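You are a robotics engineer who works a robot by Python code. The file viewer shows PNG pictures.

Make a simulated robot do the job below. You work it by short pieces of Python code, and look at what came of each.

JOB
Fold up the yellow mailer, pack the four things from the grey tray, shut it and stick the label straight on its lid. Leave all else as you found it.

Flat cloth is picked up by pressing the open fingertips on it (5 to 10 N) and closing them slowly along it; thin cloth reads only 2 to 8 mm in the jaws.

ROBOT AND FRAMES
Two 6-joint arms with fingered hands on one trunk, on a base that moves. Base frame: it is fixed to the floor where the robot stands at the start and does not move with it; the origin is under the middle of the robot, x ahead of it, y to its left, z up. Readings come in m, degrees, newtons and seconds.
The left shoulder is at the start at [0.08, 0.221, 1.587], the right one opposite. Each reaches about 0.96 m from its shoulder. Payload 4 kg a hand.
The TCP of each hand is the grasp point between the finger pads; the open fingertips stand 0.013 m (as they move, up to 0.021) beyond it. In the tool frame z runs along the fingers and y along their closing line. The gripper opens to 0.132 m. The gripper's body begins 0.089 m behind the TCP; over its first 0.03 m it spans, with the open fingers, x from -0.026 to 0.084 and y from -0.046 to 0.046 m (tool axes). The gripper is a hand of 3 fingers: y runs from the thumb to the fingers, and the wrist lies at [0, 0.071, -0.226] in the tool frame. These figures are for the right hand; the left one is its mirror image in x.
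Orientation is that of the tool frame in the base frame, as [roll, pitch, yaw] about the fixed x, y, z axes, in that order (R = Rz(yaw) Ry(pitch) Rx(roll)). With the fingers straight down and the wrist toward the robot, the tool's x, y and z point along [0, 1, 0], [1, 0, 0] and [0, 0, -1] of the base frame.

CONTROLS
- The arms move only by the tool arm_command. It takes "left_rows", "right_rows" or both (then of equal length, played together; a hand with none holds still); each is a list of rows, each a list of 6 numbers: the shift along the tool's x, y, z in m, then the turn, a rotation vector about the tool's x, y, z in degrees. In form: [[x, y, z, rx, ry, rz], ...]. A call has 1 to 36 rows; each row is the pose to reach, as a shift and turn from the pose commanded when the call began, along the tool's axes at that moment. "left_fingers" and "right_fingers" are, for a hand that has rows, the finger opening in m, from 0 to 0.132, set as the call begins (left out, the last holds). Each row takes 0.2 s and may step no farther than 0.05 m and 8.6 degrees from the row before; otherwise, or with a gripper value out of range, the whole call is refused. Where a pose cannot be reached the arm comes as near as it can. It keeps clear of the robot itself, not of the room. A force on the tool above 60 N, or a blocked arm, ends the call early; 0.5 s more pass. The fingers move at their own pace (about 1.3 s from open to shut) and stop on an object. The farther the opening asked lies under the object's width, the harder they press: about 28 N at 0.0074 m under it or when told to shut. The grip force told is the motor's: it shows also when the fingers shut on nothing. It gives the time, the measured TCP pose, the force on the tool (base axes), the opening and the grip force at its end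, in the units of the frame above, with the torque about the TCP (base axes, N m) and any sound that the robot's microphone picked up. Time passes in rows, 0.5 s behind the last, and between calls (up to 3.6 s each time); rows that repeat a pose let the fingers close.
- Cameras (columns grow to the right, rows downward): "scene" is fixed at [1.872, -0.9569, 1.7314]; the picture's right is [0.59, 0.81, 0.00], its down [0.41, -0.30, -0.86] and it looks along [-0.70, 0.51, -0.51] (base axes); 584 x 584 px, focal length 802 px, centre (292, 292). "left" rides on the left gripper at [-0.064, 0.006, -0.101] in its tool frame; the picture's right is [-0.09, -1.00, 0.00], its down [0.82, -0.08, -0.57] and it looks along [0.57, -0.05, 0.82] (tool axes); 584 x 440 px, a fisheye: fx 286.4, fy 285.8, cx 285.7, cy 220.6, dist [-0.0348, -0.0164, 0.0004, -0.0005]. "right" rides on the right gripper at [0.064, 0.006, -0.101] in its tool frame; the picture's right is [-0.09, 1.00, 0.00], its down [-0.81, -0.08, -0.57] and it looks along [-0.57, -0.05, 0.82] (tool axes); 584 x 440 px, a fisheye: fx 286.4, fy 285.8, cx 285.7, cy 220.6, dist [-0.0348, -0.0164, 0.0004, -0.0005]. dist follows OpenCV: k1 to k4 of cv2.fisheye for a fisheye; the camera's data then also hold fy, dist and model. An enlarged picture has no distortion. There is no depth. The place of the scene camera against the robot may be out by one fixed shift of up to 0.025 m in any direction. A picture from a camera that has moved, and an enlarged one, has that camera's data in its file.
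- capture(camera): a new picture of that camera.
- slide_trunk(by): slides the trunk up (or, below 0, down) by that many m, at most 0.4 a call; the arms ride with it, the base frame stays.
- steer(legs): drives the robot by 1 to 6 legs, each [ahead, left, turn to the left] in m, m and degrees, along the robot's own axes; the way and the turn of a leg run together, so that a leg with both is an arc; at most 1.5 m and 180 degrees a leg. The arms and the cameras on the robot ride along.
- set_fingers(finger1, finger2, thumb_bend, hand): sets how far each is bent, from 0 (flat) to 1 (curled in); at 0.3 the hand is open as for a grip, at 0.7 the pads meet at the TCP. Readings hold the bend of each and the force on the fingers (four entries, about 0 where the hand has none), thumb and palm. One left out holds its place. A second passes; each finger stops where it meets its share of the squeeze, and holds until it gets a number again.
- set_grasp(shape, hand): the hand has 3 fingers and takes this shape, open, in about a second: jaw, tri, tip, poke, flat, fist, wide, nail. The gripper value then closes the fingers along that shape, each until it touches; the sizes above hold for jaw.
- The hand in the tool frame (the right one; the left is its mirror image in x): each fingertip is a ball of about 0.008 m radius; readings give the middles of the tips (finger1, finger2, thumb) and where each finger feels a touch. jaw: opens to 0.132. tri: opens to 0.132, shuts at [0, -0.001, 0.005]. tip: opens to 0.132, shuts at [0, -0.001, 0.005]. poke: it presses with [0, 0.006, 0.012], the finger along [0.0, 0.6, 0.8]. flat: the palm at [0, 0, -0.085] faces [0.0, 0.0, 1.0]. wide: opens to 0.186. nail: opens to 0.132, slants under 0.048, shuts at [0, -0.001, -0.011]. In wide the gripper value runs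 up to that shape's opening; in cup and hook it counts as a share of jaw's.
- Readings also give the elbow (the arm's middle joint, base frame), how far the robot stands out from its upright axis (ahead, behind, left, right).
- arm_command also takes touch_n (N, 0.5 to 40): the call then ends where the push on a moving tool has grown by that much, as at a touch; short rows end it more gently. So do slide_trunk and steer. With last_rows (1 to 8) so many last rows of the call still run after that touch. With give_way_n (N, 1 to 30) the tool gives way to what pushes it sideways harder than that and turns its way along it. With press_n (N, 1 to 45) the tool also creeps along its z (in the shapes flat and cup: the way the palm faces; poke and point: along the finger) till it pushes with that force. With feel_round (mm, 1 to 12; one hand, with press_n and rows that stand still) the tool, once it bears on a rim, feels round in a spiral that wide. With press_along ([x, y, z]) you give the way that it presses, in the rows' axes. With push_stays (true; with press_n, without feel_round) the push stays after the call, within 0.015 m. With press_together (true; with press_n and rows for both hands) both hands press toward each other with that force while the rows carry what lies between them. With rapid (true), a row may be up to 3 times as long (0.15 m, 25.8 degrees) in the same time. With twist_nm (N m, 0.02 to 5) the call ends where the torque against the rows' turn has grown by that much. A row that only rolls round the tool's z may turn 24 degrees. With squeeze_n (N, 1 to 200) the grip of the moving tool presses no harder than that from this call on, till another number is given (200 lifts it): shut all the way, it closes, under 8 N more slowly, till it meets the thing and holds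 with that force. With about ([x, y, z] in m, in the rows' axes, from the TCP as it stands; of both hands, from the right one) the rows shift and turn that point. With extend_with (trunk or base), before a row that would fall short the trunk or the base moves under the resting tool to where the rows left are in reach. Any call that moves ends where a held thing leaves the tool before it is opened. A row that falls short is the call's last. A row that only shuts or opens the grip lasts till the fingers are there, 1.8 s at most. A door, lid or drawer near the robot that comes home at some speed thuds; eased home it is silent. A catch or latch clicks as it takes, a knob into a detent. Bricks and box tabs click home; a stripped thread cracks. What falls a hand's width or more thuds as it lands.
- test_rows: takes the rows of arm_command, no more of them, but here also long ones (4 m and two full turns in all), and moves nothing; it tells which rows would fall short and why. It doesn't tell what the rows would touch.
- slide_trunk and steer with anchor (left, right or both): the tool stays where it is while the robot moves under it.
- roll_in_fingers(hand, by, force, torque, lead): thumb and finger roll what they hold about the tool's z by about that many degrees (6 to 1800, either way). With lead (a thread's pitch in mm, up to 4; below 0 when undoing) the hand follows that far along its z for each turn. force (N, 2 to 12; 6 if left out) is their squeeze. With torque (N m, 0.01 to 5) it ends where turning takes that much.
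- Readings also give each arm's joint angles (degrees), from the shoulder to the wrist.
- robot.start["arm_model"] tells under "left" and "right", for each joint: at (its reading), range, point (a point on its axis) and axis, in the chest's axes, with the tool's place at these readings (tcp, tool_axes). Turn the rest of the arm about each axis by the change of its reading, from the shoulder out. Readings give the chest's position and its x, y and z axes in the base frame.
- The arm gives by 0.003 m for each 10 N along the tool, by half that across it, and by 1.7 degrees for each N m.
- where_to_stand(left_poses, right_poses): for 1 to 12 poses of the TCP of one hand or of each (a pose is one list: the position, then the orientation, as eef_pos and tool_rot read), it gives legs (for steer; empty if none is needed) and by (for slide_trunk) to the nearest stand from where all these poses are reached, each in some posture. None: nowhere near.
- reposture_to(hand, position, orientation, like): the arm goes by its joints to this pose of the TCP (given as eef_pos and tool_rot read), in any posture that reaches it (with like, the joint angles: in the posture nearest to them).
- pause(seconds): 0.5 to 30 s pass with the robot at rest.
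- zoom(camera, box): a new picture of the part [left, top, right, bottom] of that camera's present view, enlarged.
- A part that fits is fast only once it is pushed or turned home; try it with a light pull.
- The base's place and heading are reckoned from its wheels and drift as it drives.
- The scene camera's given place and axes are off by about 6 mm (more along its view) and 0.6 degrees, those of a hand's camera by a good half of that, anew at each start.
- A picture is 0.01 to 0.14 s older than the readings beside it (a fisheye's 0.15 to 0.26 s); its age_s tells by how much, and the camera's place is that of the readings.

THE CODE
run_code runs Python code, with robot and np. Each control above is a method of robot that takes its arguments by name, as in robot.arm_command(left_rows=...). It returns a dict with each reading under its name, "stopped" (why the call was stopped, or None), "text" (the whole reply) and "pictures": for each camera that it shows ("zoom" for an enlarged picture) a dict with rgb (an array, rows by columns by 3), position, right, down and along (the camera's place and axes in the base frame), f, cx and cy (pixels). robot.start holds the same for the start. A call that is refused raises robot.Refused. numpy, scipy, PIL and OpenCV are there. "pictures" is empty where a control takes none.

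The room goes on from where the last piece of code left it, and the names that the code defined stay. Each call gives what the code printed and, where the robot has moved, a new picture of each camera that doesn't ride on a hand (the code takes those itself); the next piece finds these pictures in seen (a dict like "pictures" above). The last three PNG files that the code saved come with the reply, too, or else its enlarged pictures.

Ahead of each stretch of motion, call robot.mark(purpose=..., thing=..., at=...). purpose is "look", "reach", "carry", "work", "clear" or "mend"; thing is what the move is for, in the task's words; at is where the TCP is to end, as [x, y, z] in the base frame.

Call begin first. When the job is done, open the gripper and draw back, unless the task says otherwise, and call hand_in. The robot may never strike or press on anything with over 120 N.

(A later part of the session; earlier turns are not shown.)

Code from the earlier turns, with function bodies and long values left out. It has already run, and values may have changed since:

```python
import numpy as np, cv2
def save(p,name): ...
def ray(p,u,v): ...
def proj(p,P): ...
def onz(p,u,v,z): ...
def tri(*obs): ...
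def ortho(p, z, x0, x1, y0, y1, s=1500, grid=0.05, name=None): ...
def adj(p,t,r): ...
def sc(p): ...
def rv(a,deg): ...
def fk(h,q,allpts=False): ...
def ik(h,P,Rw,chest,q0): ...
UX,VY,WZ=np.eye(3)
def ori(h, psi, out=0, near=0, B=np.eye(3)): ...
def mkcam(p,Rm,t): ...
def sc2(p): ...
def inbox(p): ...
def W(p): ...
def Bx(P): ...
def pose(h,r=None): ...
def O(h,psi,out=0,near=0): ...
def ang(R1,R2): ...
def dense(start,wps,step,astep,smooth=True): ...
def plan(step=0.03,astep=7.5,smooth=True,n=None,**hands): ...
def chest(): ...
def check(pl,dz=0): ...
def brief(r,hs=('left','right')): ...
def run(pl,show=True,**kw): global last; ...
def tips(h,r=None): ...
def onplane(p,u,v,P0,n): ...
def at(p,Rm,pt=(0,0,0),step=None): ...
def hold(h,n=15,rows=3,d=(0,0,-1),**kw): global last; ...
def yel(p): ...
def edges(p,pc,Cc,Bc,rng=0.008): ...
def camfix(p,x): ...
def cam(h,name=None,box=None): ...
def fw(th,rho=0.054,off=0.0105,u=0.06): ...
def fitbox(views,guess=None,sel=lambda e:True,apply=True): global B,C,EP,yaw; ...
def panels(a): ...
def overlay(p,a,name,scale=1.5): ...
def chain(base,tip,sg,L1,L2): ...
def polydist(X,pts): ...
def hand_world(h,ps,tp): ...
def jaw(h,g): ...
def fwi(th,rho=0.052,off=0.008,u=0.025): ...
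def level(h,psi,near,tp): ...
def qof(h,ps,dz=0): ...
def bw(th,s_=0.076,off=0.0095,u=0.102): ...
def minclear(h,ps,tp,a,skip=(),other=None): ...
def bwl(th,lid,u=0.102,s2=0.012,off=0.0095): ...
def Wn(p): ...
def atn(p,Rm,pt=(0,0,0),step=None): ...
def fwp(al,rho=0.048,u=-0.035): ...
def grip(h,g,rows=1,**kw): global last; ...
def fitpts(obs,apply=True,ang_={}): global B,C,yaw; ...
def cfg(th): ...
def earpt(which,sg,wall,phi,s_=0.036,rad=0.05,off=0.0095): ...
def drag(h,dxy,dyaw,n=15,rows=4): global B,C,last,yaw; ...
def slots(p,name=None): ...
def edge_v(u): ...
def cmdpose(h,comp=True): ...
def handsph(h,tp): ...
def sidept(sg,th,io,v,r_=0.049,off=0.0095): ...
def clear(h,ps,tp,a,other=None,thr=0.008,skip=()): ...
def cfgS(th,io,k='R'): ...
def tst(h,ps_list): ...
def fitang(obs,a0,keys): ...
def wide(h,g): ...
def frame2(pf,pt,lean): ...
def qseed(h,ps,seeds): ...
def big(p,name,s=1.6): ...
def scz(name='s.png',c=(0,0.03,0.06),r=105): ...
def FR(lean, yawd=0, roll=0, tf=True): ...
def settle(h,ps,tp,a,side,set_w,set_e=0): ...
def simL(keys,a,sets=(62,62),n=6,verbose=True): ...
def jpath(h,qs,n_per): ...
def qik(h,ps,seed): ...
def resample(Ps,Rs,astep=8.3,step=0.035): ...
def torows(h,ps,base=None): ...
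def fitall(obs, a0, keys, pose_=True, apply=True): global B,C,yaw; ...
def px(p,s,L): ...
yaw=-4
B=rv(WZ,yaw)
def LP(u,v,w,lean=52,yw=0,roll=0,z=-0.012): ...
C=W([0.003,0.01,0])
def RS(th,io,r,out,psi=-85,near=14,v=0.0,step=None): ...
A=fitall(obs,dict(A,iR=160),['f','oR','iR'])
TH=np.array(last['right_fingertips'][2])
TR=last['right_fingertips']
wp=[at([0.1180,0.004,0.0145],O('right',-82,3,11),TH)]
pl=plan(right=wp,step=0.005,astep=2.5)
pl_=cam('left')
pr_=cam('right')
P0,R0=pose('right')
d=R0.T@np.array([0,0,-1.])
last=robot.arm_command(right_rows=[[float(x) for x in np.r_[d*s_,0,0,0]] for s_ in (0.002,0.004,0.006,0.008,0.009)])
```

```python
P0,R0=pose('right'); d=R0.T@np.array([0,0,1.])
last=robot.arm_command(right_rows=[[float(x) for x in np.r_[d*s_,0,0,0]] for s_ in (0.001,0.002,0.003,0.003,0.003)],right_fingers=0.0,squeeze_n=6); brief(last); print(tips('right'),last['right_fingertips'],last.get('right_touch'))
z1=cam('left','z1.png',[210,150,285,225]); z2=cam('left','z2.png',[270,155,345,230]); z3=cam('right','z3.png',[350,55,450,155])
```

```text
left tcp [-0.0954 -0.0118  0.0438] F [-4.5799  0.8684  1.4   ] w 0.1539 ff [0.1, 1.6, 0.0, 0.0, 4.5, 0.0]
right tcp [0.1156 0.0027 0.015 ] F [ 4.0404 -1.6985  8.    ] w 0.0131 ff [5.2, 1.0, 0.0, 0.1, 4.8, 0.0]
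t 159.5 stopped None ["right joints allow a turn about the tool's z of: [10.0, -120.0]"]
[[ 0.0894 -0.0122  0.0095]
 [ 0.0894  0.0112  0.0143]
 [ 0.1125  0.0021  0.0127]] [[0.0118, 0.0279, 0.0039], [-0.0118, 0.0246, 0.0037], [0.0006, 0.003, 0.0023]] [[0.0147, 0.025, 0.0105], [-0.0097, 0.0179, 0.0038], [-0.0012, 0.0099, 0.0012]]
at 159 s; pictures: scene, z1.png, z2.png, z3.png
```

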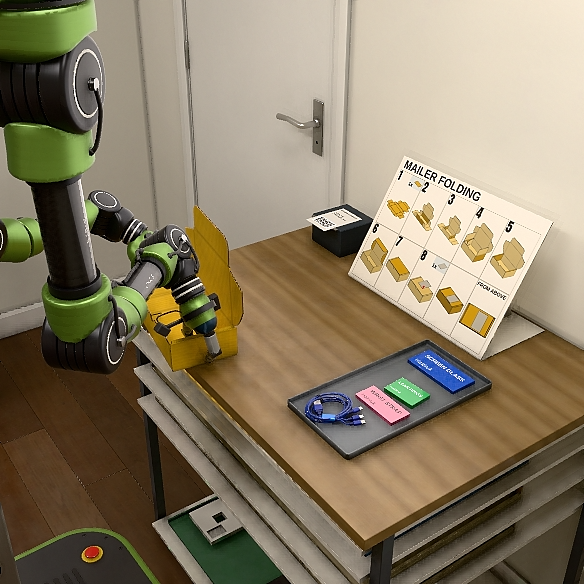

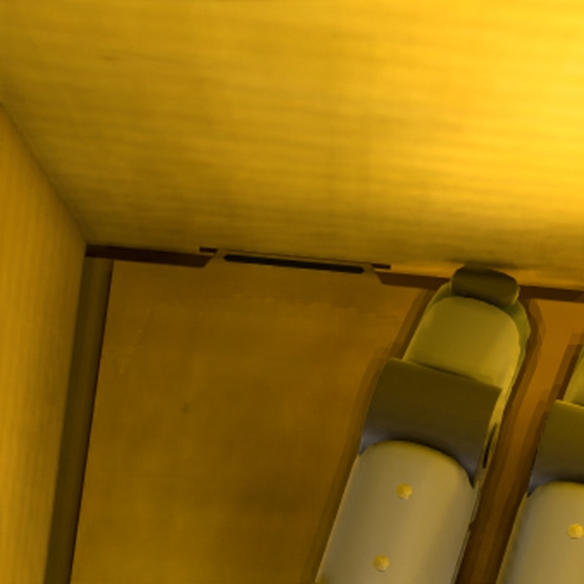

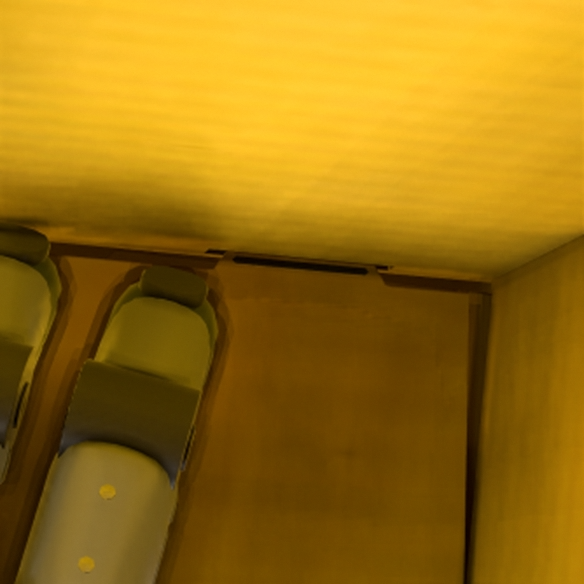

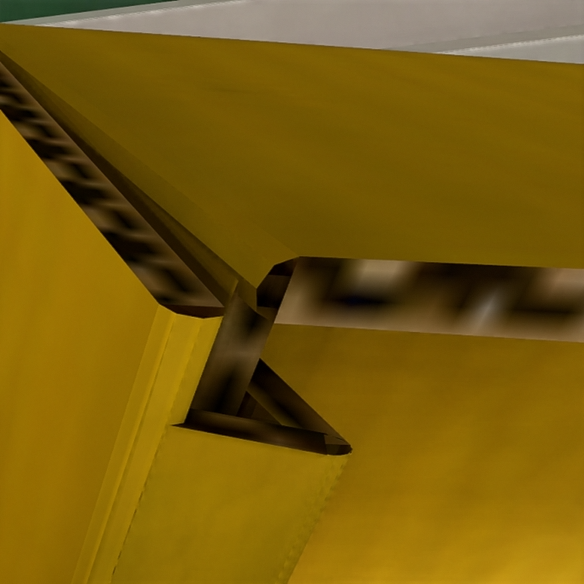

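```python
P0,R0=pose('right')
robot.mark(purpose='work',thing='right side wall of the yellow mailer',at=[float(x) for x in P0+[0,0,0.012]])
pl=plan(right=[(P0+B@[0.000,0,0.005],R0),(P0+B@[-0.006,0,0.014],R0)],n=5)
run(pl,right_fingers=0.030,squeeze_n=200); brief(last,['left']); print(tips('right'),last['right_fingertips'],last.get('right_touch'))
z1=cam('left','z1.png',[210,150,285,225]); pr_=cam('right'); big(pr_,'r.png',2)
```

```text
right tcp [0.1128 0.0007 0.0304] F [ 0.1482  0.747  -0.8   ] w 0.0314 ff [0.0, 0.0, 0.1, 0.0, 0.0, 0.0]
t 161.8 stopped None ["right joints allow a turn about the tool's z of: [0.0, -120.0]"]
left tcp [-0.0928 -0.0122  0.044 ] F [-0.5099 -0.0059  0.9   ] w 0.1406 ff [0.1, 4.4, 0.1, 0.0, 4.2, 0.0]
t 161.8 stopped None ["right joints allow a turn about the tool's z of: [0.0, -120.0]"]
[[ 0.0918 -0.0134  0.023 ]
 [ 0.0885  0.0104  0.0284]
 [ 0.1363  0.0052  0.026 ]] [[0.0122, 0.0227, 0.0056], [-0.0125, 0.0225, 0.0051], [-0.0002, -0.024, 0.004]] None
at 162 s; pictures: scene, z1.png, r.png
```

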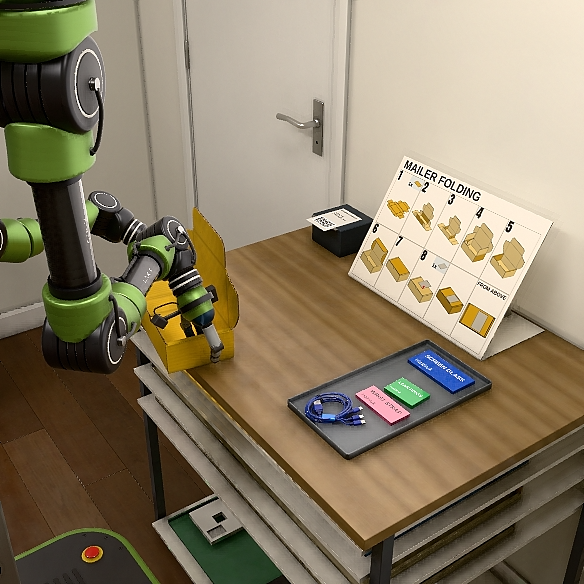

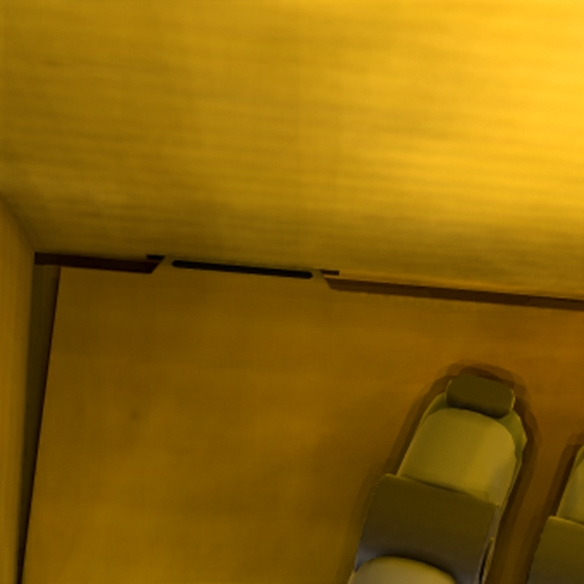

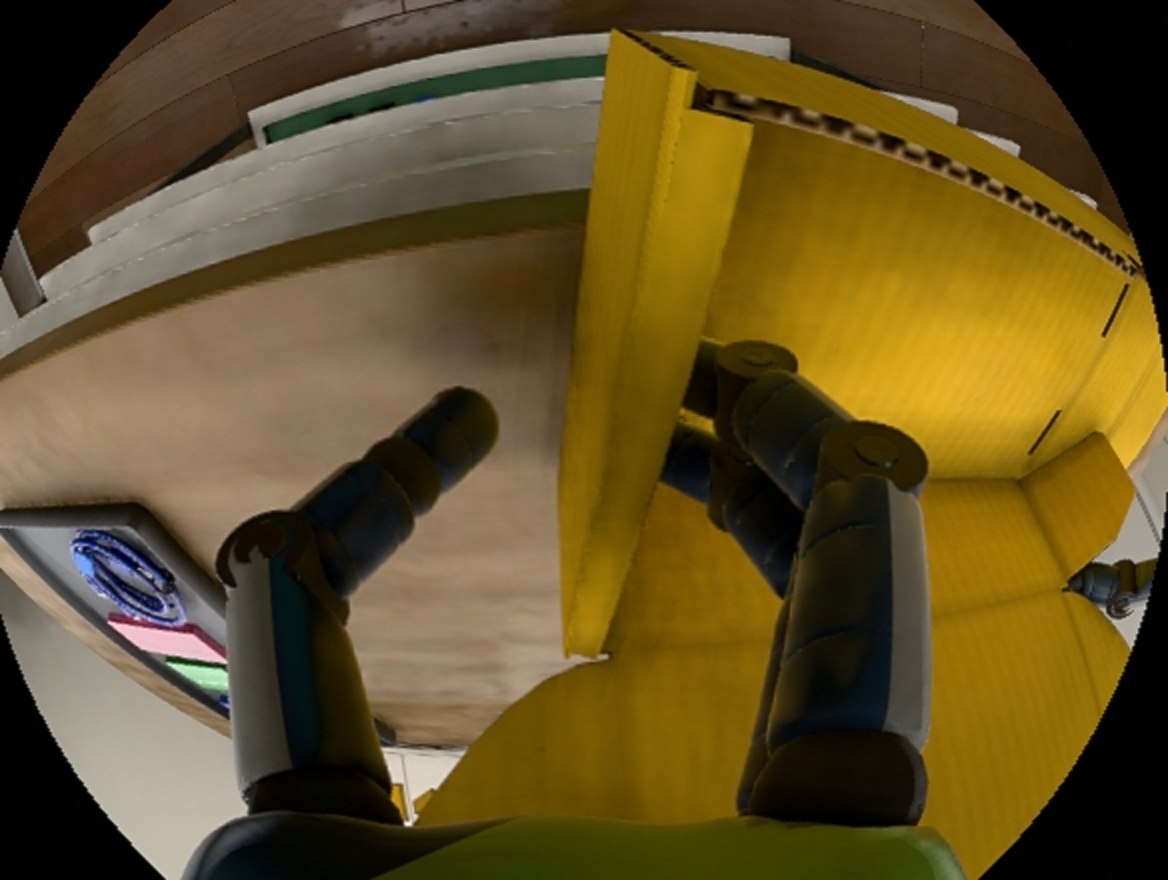

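```python
pl_=cam('left'); big(pl_,'l.png',2)
o=slots(pl_); print(len(o),[x[3] for x in o])
```

```text
2 [(np.float64(-0.1025), np.float64(0.0355)), (np.float64(-0.1025), np.float64(-0.0355))]
at 162 s; pictures: l.png
```

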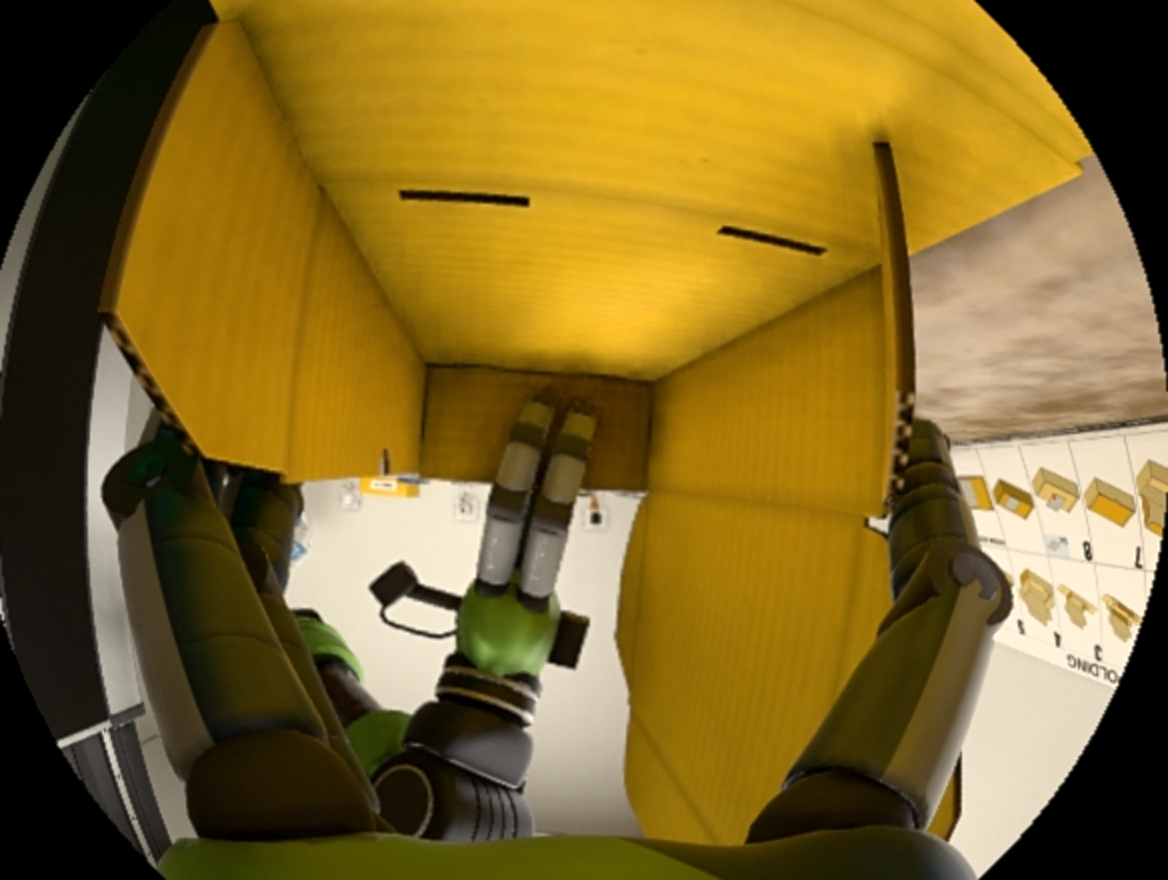

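```python
obs=px(pl_,2,[(464,199,None,(-.1025,-.0355,0)),(772,241,None,(-.1025,.0355,0)),(420,473,'f',2),(1083,169,'oL',2),(322,187,'base',0),(283,481,'efL',5),(425,363,None,(.104,-.0663,0)),(654,381,None,(.104,.0663,0)),(886,515,'ebL',5)])
obs+=px(pr_,2,[(613,29,None,(.110,-.0685,-0.001))])
A=fitall(obs,dict(A,iR=180,oR=90),['f','b'])
for (u,v,w) in ((692,108,0.0645),(753,122,0.066),(567,655,0.0645),(603,650,0.066)): print(Bx(onz(pr_,u/2,v/2,C[2]+w)))
print(tips('right'),tips('left'),[edge_v(u) for u in (-.2,-0.1,0,.1)])
```

```text
shift [-0.0018 -0.0075  0.    ] turn -1.6 C [ 0.6646 -0.3239  0.8037] yaw -13.57 {'f': np.float64(91.1), 'b': np.float64(90.5)} [-1.6  0.2  2.3  1.1  0.   0.4  1.9  3.2 -5.4 -1.3  0.  -0.2  0.8 -0.6  2.1 -0.1  0.  -0.7 -4.2 -1.2]
[ 0.1066 -0.064   0.0645]
[ 0.1002 -0.0639  0.066 ]
[0.1098 0.0686 0.0645]
[0.101  0.0618 0.066 ]
[[ 0.0938 -0.0034  0.023 ]
 [ 0.0899  0.0204  0.0284]
 [ 0.1377  0.0165  0.026 ]] [[-0.091  -0.0849  0.0328]
 [-0.0728 -0.0728  0.0487]
 [-0.0992  0.0777  0.0459]] [np.float64(-0.08200710332206189), np.float64(-0.06359763354983188), np.float64(-0.04518816377760181), np.float64(-0.026778694005371754)]
at 162 s; pictures: none, as the robot has not moved
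```

```python
TR=last['right_fingertips']; F1r=np.array(TR[0])
wp=[at([0.0905,-0.003,0.045],O('right',-81,5,12),F1r),at([0.0895,-0.003,0.066],O('right',-79,9,14),F1r),at([0.090,-0.002,0.082],O('right',-78,12,15),F1r)]
pl=plan(right=wp,step=0.016); check(pl)
robot.mark(purpose='reach',thing='top of the right side wall of the yellow mailer',at=[float(x) for x in wp[-1][0]])
run(pl)
pl=plan(right=[at([0.1025,0.0,0.080],O('right',-78,12,15),[0.012,0.006,0.004])],n=3)
run(pl,right_fingers=0.0); print(tips('right'),last['right_fingertips']); brief(last,['left'])
pr_=cam('right'); big(pr_,'r.png',2); pl_=cam('left'); big(pl_,'l.png',2)
```

```text
right rows 4 err 0.0 min margin (2, array([ -42.,   -5.,    0.,  100.,  -37., -113.,  -50.])) end [ -41.   -9.    0.  112.  -36. -109.  -54.]
every row is in reach
right fingertips at the last pose, as now bent (base frame): [[0.752, -0.347, 0.886], [0.752, -0.324, 0.893], [0.799, -0.334, 0.884]]
right tcp [0.11   0.0154 0.0889] F [-0.8983 -0.114  -0.1   ] w 0.0314 ff [0.1, 0.1, 0.0, 0.0, 0.1, 0.1]
t 163.2 stopped None ["right joints allow a turn about the tool's z of: [10.0, -110.0]"]
right tcp [0.108  0.009  0.0855] F [ 1.0392 -0.4692 -1.2   ] w 0.0053 ff [0.0, 0.0, 0.0, 0.0, 0.0, 0.0]
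t 164.3 stopped None ["right joints allow a turn about the tool's z of: [10.0, -110.0]"]
[[ 0.0967 -0.0045  0.0789]
 [ 0.0939  0.0182  0.086 ]
 [ 0.1178  0.0132  0.0792]] [[0.0122, 0.0132, 0.0052], [-0.0116, 0.0112, 0.0048], [-0.0001, -0.0114, 0.0049]]
left tcp [-0.0909 -0.0071  0.0441] F [0.1709 0.1441 0.6   ] w 0.1368 ff [0.9, 7.0, 0.0, 0.1, 7.1, 0.1]
t 164.3 stopped None ["right joints allow a turn about the tool's z of: [10.0, -110.0]"]
at 164 s; pictures: scene, r.png, l.png
```

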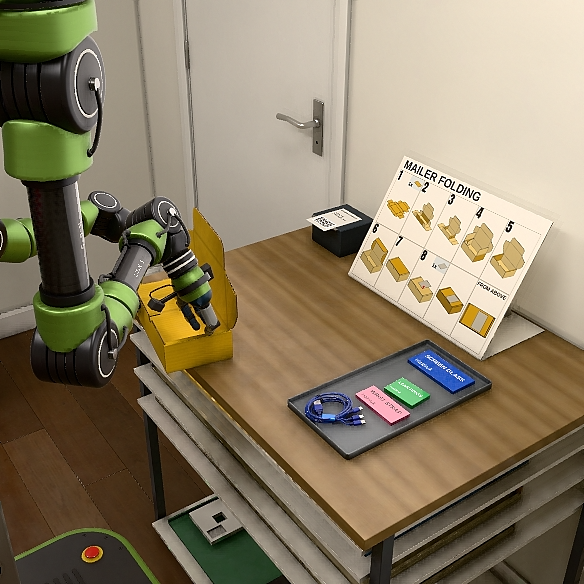

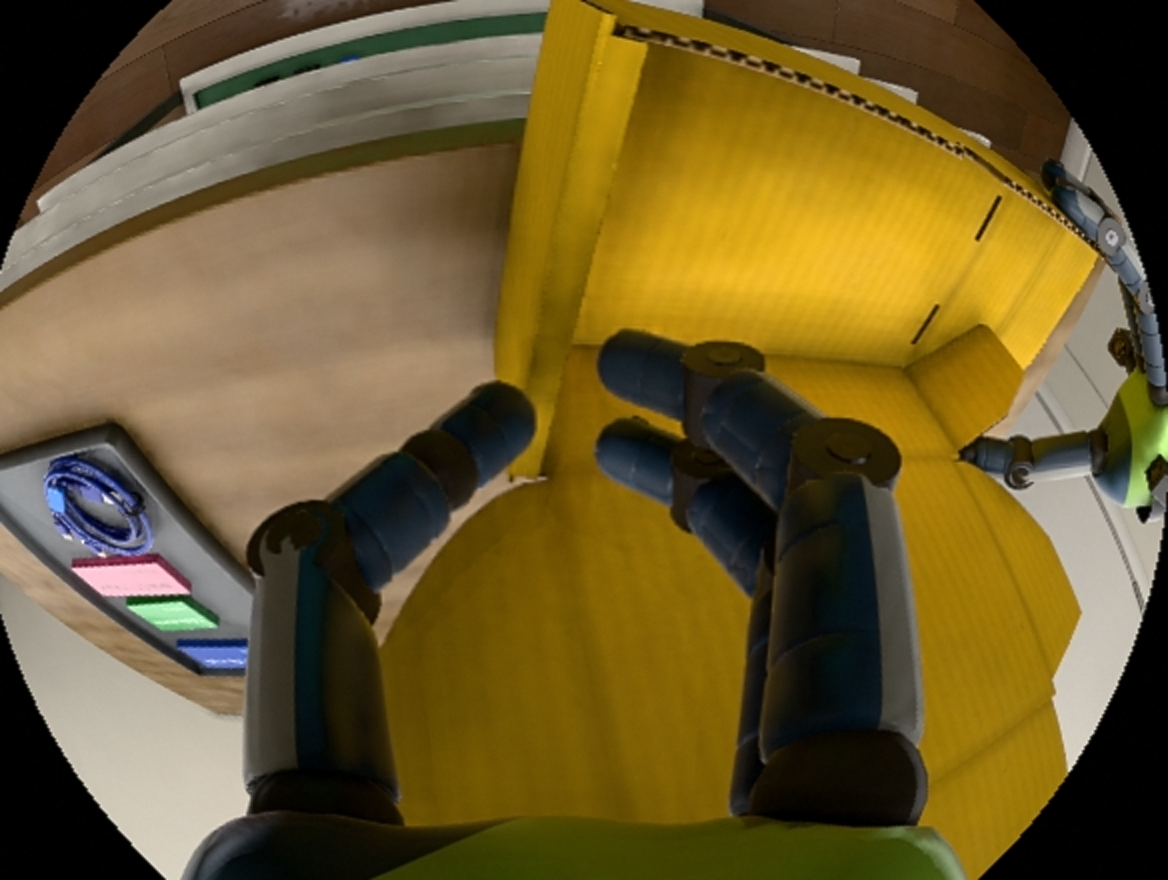

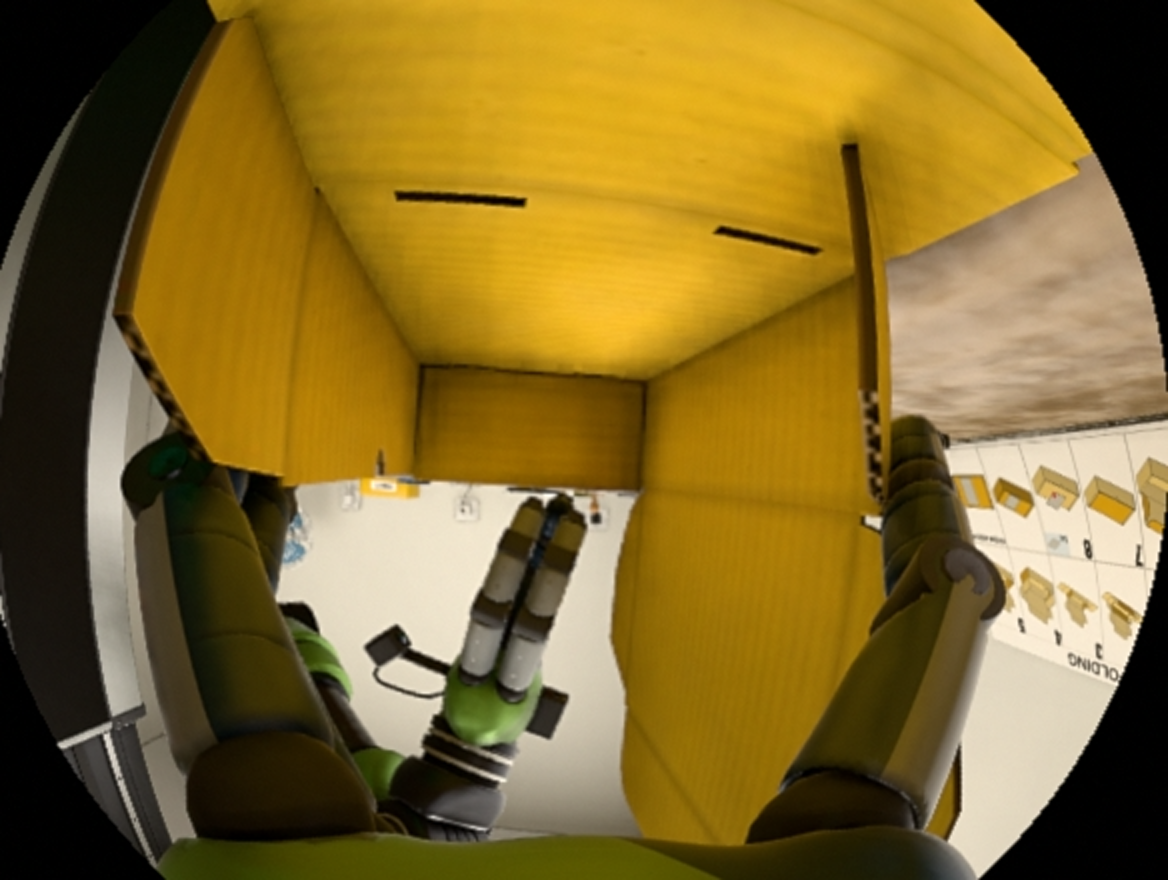

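```python
obs=px(pl_,2,[(460,200,None,(-.1025,-.0355,0)),(766,241,None,(-.1025,.0355,0)),(1079,169,'oL',2),(318,189,'base',0),(420,364,None,(.104,-.0663,0)),(648,381,None,(.104,.0663,0))])
obs+=px(pr_,2,[(988,218,None,(-.1025,-.0355,0)),(926,324,None,(-.1025,.0355,0))])
A=fitall(obs,A,[])
E=np.array([Bx(onz(pr_,u/2,v/2,C[2]+w)) for (u,v,w) in ((610,33,0.0645),(648,42,0.066),(515,478,0.0645),(542,477,0.066))]); print(E)
ui=(E[1,0]+E[3,0])/2; print('inner edge',ui)
wp=[at([ui+0.0028,0.002,0.0745],O('right',-78,12,15),[0.012,0.006,0.004])]
pl=plan(right=wp,n=3); check(pl)
robot.mark(purpose='work',thing='top of the right side wall of the yellow mailer',at=[float(x) for x in wp[-1][0]])
run(pl); print(tips('right'),last['right_fingertips'])
```

```text
shift [ 0.001  -0.0019  0.    ] turn -0.78 C [ 0.6652 -0.326   0.8037] yaw -14.36 {} [-1.4  0.5  2.2  1.5  0.2  4.1 -4.8 -1.6  0.2 -0.9  1.6 -0.3 -2.1 -1.5 -1.6 -0.3]
[[ 0.1069 -0.0664  0.0645]
 [ 0.1001 -0.0662  0.066 ]
 [ 0.1089  0.0646  0.0645]
 [ 0.1008  0.0625  0.066 ]]
inner edge 0.1004531805178947
right rows 3 err 0.0 min margin (6, array([ -42.,   -9.,    0.,  111.,  -36., -109.,  -52.])) end [ -42.   -9.    0.  111.  -36. -109.  -52.]
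every row is in reach
right fingertips at the last pose, as now bent (base frame): [[0.758, -0.348, 0.878], [0.761, -0.325, 0.884], [0.783, -0.336, 0.878]]
right tcp [0.107  0.0152 0.0818] F [-0.0023  0.4123 -0.5   ] w 0.0003 ff [0.0, 0.1, 0.0, 0.0, 0.0, 0.0]
t 165.5 stopped None ["right joints allow a turn about the tool's z of: [10.0, -110.0]"]
[[0.1053 0.0034 0.076 ]
 [0.1029 0.0266 0.082 ]
 [0.1062 0.0152 0.0807]] [[0.0124, 0.0037, 0.0028], [-0.0116, 0.0011, 0.0035], [0.0001, 0.0006, 0.0012]]
at 165 s; pictures: scene
```

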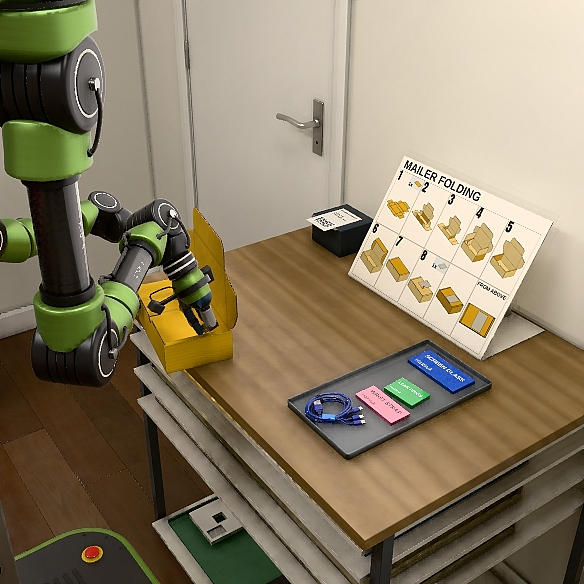

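```python
P0,R0=pose('right'); d=R0.T@np.array([0,0,-1.]); e=R0.T@(B@np.array([-0.001,0,0]))
last=robot.arm_command(right_rows=[[float(x) for x in np.r_[e,0,0,0]]]*7,press_n=25,press_along=[float(x) for x in d],push_stays=True)
brief(last); print(tips('right'),last['right_fingertips']); print([l for l in last['text'].split('\n') if 'sound' in l or 'click' in l or 'heard' in l])
z1=cam('left','z1.png',[200,150,275,225]); z2=cam('left','z2.png',[260,155,335,230]); pr_=cam('right'); big(pr_,'r.png',2)
```

```text
left tcp [-0.0914 -0.0067  0.0432] F [0.4573 0.6332 0.9   ] w 0.1367 ff [0.5, 6.7, 0.1, 0.1, 7.6, 0.0]
right tcp [0.1041 0.015  0.0731] F [-1.809  -1.8049 23.3   ] w 0.0003 ff [34.5, 0.0, 0.1, 0.0, 0.0, 0.0]
t 167.0 stopped None ["right joints allow a turn about the tool's z of: [20.0, -110.0]"]
[[0.1094 0.0043 0.0711]
 [0.1011 0.027  0.0737]
 [0.1021 0.0144 0.0732]] [[0.0116, -0.0026, -0.0019], [-0.012, -0.0001, 0.0031], [0.0001, 0.0021, 0.0001]]
[]
at 167 s; pictures: scene, z1.png, z2.png, r.png
```

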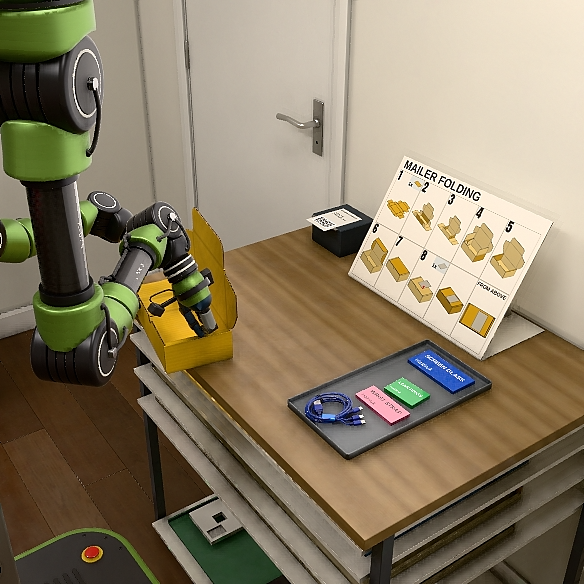

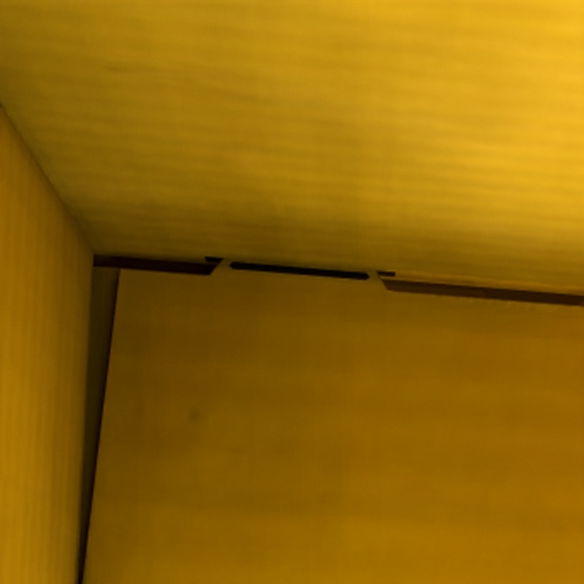

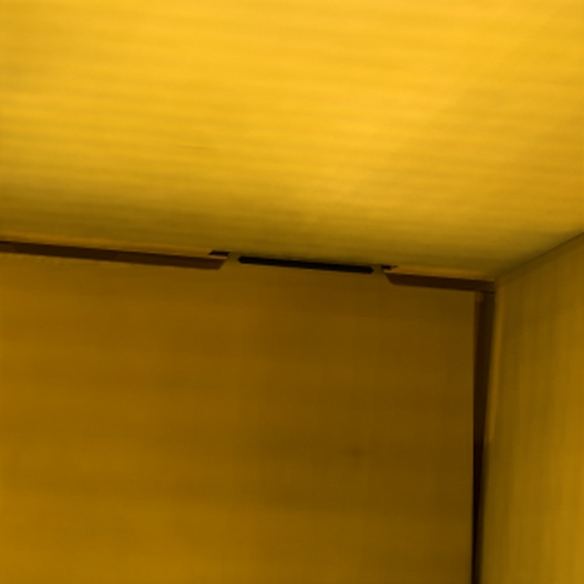

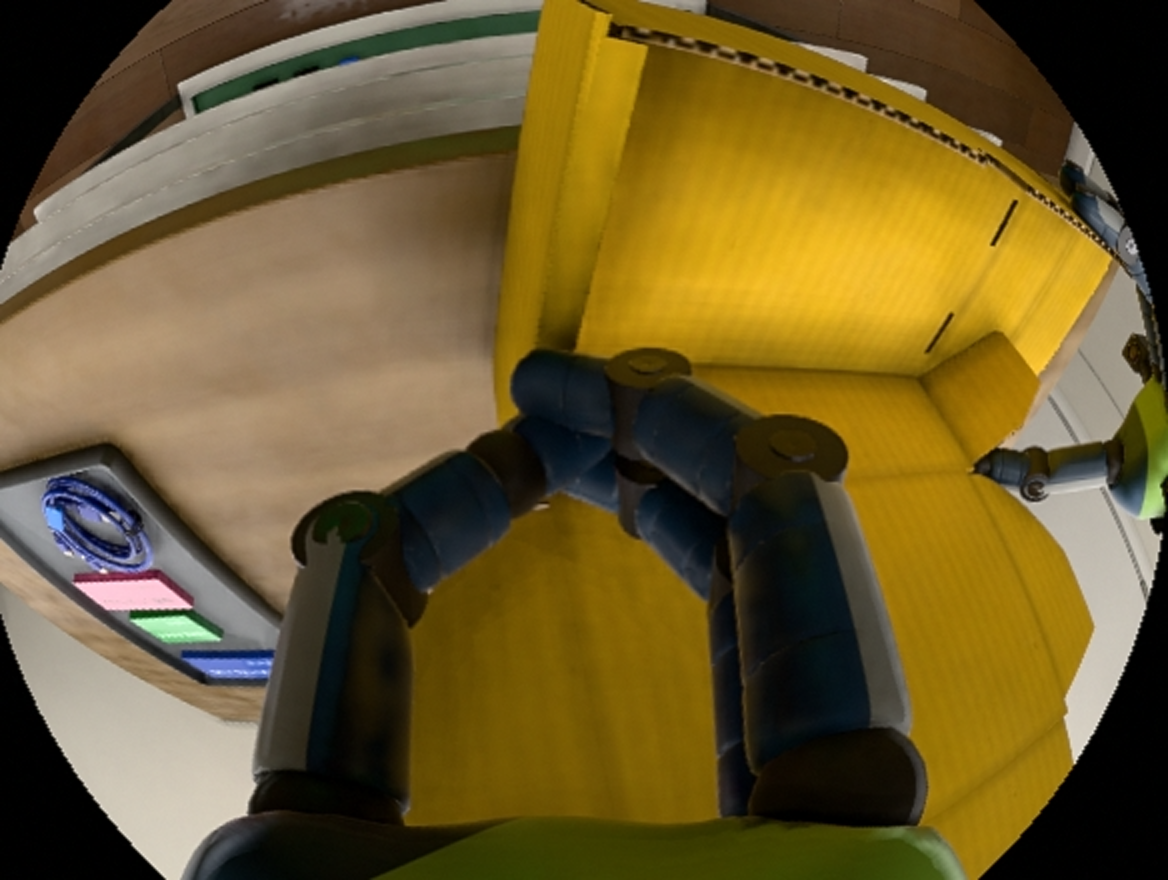

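```python
print(last.get('right_touch'), [Bx(pose('right')[0]+pose('right')[1]@np.array(t)) for t in last['right_touch'] if t])
Rm=O('right',-78,12,15); F1c=[0.0124,0.0037,0.0028]
wp=[at([0.1045,0.003,0.076],Rm,F1c),at([0.0995,0.003,0.0765],Rm,F1c),at([0.0992,0.003,0.074],Rm,F1c)]
pl=plan(right=wp,n=5)
run(pl); print(tips('right'),last['right_fingertips'],last.get('right_touch'))
```

```text
[[0.0119, -0.0018, 0.004], None, None] [array([0.1074, 0.0053, 0.0655])]
right tcp [0.102  0.0134 0.0818] F [ 0.0721  0.1217 -0.4   ] w 0.0003 ff [0.0, 0.1, 0.0, 0.0, 0.0, 0.0]
t 168.4 stopped None ["right joints allow a turn about the tool's z of: [10.0, -110.0]"]
[[0.1059 0.0027 0.0764]
 [0.0991 0.0254 0.0824]
 [0.1    0.0128 0.0819]] [[0.0124, -0.0017, 0.0015], [-0.012, -0.0001, 0.0031], [0.0001, 0.0021, 0.0001]] None
at 168 s; pictures: scene
```

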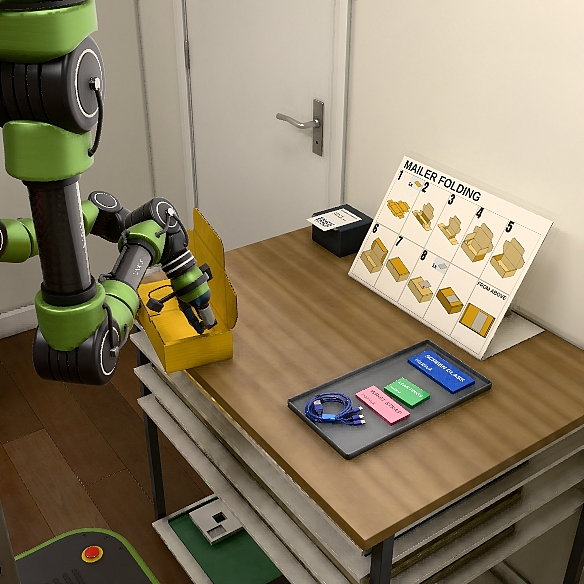

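```python
P0,R0=pose('right'); d=R0.T@np.array([0,0,-1.]); e=R0.T@(B@np.array([-0.0048,0,0]))
last=robot.arm_command(right_rows=[[float(x) for x in np.r_[e*0.6,0,0,0]],[float(x) for x in np.r_[e,0,0,0]]])
print(tips('right')[0])
last=robot.arm_command(right_rows=[[0,0,0,0,0,0]]*7,press_n=25,press_along=[float(x) for x in d],push_stays=True)
brief(last); print(tips('right'),last['right_fingertips'],[Bx(pose('right')[0]+pose('right')[1]@np.array(t)) for t in last.get('right_touch',[]) if t])
z1=cam('left','z1.png',[200,150,275,225]); z2=cam('left','z2.png',[260,155,335,230]); pr_=cam('right'); big(pr_,'r.png',2)
```

```text
[0.1003 0.0034 0.0773]
left tcp [-0.0921 -0.0073  0.0433] F [0.4821 0.5363 0.1   ] w 0.1367 ff [0.6, 6.7, 0.0, 0.0, 7.3, 0.0]
right tcp [0.0952 0.014  0.0755] F [-3.4495  0.9751 23.5   ] w 0.0003 ff [40.7, 0.1, 0.1, 0.1, 0.1, 0.0]
t 170.9 stopped None ["right joints allow a turn about the tool's z of: [10.0, -120.0]"]
[[0.1016 0.0024 0.0733]
 [0.0922 0.026  0.0762]
 [0.092  0.0134 0.077 ]] [[0.0128, -0.0035, -0.0023], [-0.012, -0.0001, 0.0031], [-0.0005, 0.0034, -0.001]] [array([0.1011, 0.0046, 0.0688])]
at 171 s; pictures: scene, z1.png, z2.png, r.png
```

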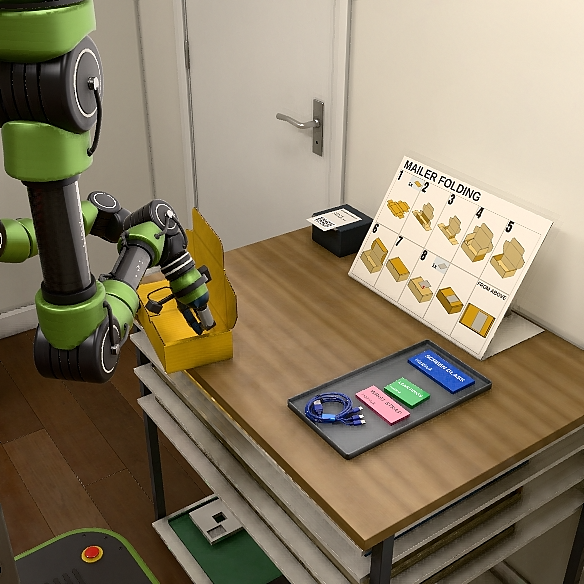

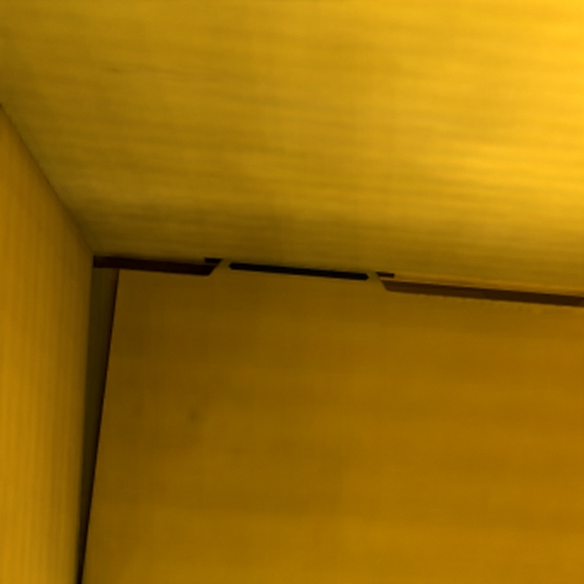

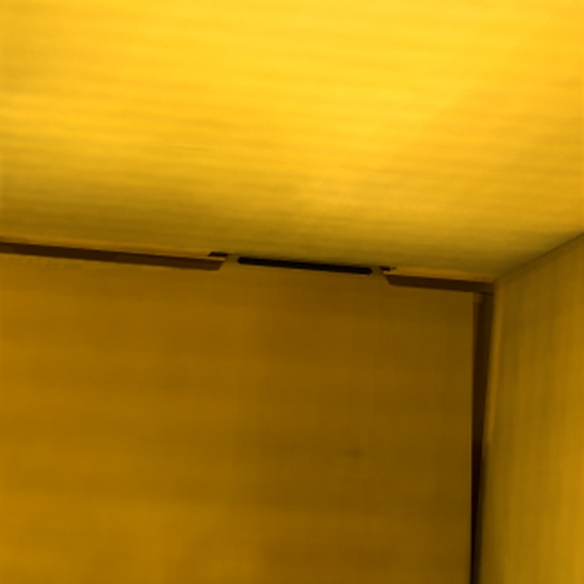

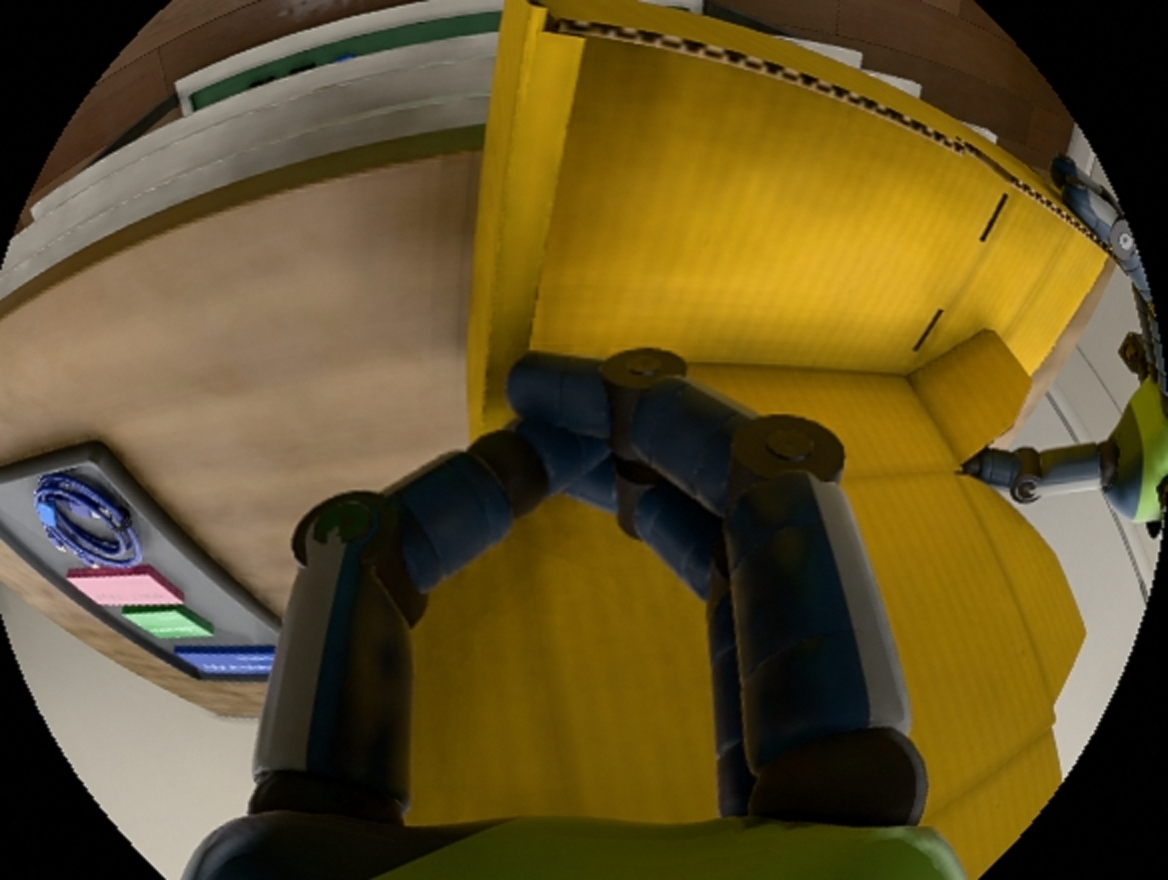

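```python
Cs,Bs,yaws=C.copy(),B.copy(),yaw
def setbox(Cn,y):
    global C,B,yaw
    C=np.array(Cn,float); yaw=y; B=rv(WZ,y)
piv=W([0.10,0.005,0])
for y_,dx in ((-4,0),(-4,0.03)):
    setbox(piv+rv(WZ,y_-yaws)@(Cs-piv)+[dx,0,0],y_); print('box',C,[round(edge_v(u),3) for u in (-.22,-.1,0,.1)])
    for psi,out,near in ((-90,22,0),(-90,22,12),(-90,35,10),(-80,25,12),(-70,25,15),(-90,45,10),(-60,30,20)):
        ps=at([-0.02,0,0.008],O('right',psi,out,near),[0,-0.06,0.004]); print(' R hold',psi,out,near,qof('right',ps))
    for psi,out,near in ((-78,35,0),(-78,45,0),(-60,40,5),(-90,45,0)):
        ps=at([0.092,0,0.014],O('left',psi,out,near),[0,0,0.003]); q,e,mg=ik('left',ps[0],ps[1],chest(),[-18,-7,0,98,-14,-88,-82]); print(' L push',psi,out,near,np.round(q),round(mg))
setbox(Cs,yaws)
```

```text
box [ 0.6632 -0.3439  0.8037] [np.float64(-0.028), np.float64(-0.026), np.float64(-0.024), np.float64(-0.023)]
 R hold -90 22 0 (array([ -48.,   11.,    0.,   82.,  -12., -107.,  -41.]), np.float64(0.0), 8)
 R hold -90 22 12 (array([ -54.,    6.,    0.,   87.,  -20., -102.,  -34.]), np.float64(0.0), 13)
 R hold -90 35 10 (array([-48.,  -0.,   0.,  96., -11., -93., -40.]), np.float64(0.0), 22)
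 R hold -80 25 12 (array([-55.,   2.,   0.,  91., -23., -96., -41.]), np.float64(0.0), 19)
 R hold -70 25 15 (array([-59.,  -1.,   0.,  93., -30., -91., -44.]), np.float64(0.0), 24)
 R hold -90 45 10 (array([-43.,  -5.,   0.,  99.,  -3., -84., -45.]), np.float64(0.0), 31)
 R hold -60 30 20 (array([-63.,  -7.,   0.,  96., -38., -79., -44.]), np.float64(0.0), 36)
 L push -78 35 0 [-31.  -7.   0.  98.  -8. -87. -71.] 28
 L push -78 45 0 [-25.  -9.   0.  98.   2. -79. -76.] 36
 L push -60 40 5 [-31. -14.   0. 102.  -8. -65. -83.] 45
 L push -90 45 0 [-25.  -7.   0.  96.   5. -87. -68.] 28
box [ 0.6932 -0.3439  0.8037] [np.float64(-0.029), np.float64(-0.027), np.float64(-0.026), np.float64(-0.024)]
 R hold -90 22 0 (array([ -46.,    8.,    0.,   86.,  -12., -107.,  -44.]), np.float64(0.0), 8)
 R hold -90 22 12 (array([ -51.,    3.,    0.,   92.,  -20., -102.,  -37.]), np.float64(0.0), 13)
 R hold -90 35 10 (array([-45.,  -4.,   0.,  99., -11., -92., -43.]), np.float64(0.0), 23)
 R hold -80 25 12 (array([-53.,  -1.,   0.,  95., -23., -96., -44.]), np.float64(0.0), 19)
 R hold -70 25 15 (array([-57.,  -5.,   0.,  97., -30., -90., -46.]), np.float64(0.0), 25)
 R hold -90 45 10 (array([-39.,  -8.,   0., 102.,  -3., -83., -49.]), np.float64(0.0), 32)
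 R hold -60 30 20 (array([-60., -11.,   0., 100., -38., -77., -46.]), np.float64(0.0), 38)
 L push -78 35 0 [-36.  -4.   0.  96.  -8. -87. -67.] 28
 L push -78 45 0 [-30.  -7.   0.  96.   1. -79. -72.] 36
 L push -60 40 5 [-35. -11.   0.  99. -10. -66. -78.] 48
 L push -90 45 0 [-29.  -5.   0.  94.   4. -87. -64.] 28
at 171 s; pictures: none, as the robot has not moved
```

```python
print(last['left_finger_force'])
piv=W([0.101,0.004,0]); P0,R0=pose('left'); dy=8.6
ps=[(piv+rv(WZ,dy*s_)@(P0-piv)-(piv-piv),rv(WZ,dy*s_)@R0) for s_ in np.linspace(0,1,6)[1:]]
ps=[(np.array([p[0],p[1],P0[2]]),R) for p,R in ps]
pl={'left':ps}; check(pl)
robot.mark(purpose='work',thing='yellow mailer',at=[float(x) for x in ps[-1][0]])
run(pl); brief(last,['right'])
setbox(piv+rv(WZ,dy)@(C-piv),yaw+dy)
pl_=cam('left'); pr_=cam('right'); o=slots(pl_)+slots(pr_); print(len(o))
overlay(pl_,A,'l.png',1.8); overlay(pr_,A,'r.png',1.8); print(tips('left'),tips('right'))
```

```text
8.8
left rows 5 err 0.0 min margin (18, array([ 25., -16.,   0.,  96.,  64., -67., 154.])) end [ 26. -17.   0.  97.  64. -66. 154.]
every row is in reach
left fingertips at the last pose, as now bent (base frame): [[0.567, -0.409, 0.835], [0.582, -0.405, 0.854], [0.572, -0.254, 0.849]]
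left tcp [-0.0875 -0.0364  0.0432] F [0.6689 1.8228 0.1   ] w 0.1373 ff [0.2, 6.4, 0.0, 0.1, 7.7, 0.1]
t 172.3 stopped None ["left joints allow a turn about the tool's z of: [80.0, -10.0]"]
right tcp [0.0942 0.0137 0.0737] F [-2.7103 -1.1066 24.5   ] w 0.0003 ff [39.6, 0.0, 0.0, 0.0, 0.1, 0.1]
t 172.3 stopped None ["left joints allow a turn about the tool's z of: [80.0, -10.0]"]
4
[[-0.0888 -0.0807  0.0297]
 [-0.0737 -0.0733  0.0477]
 [-0.0991  0.0755  0.0446]] [[0.1004 0.0021 0.0715]
 [0.0946 0.0269 0.0743]
 [0.0925 0.0144 0.0752]]
at 172 s; pictures: scene, l.png, r.png
```

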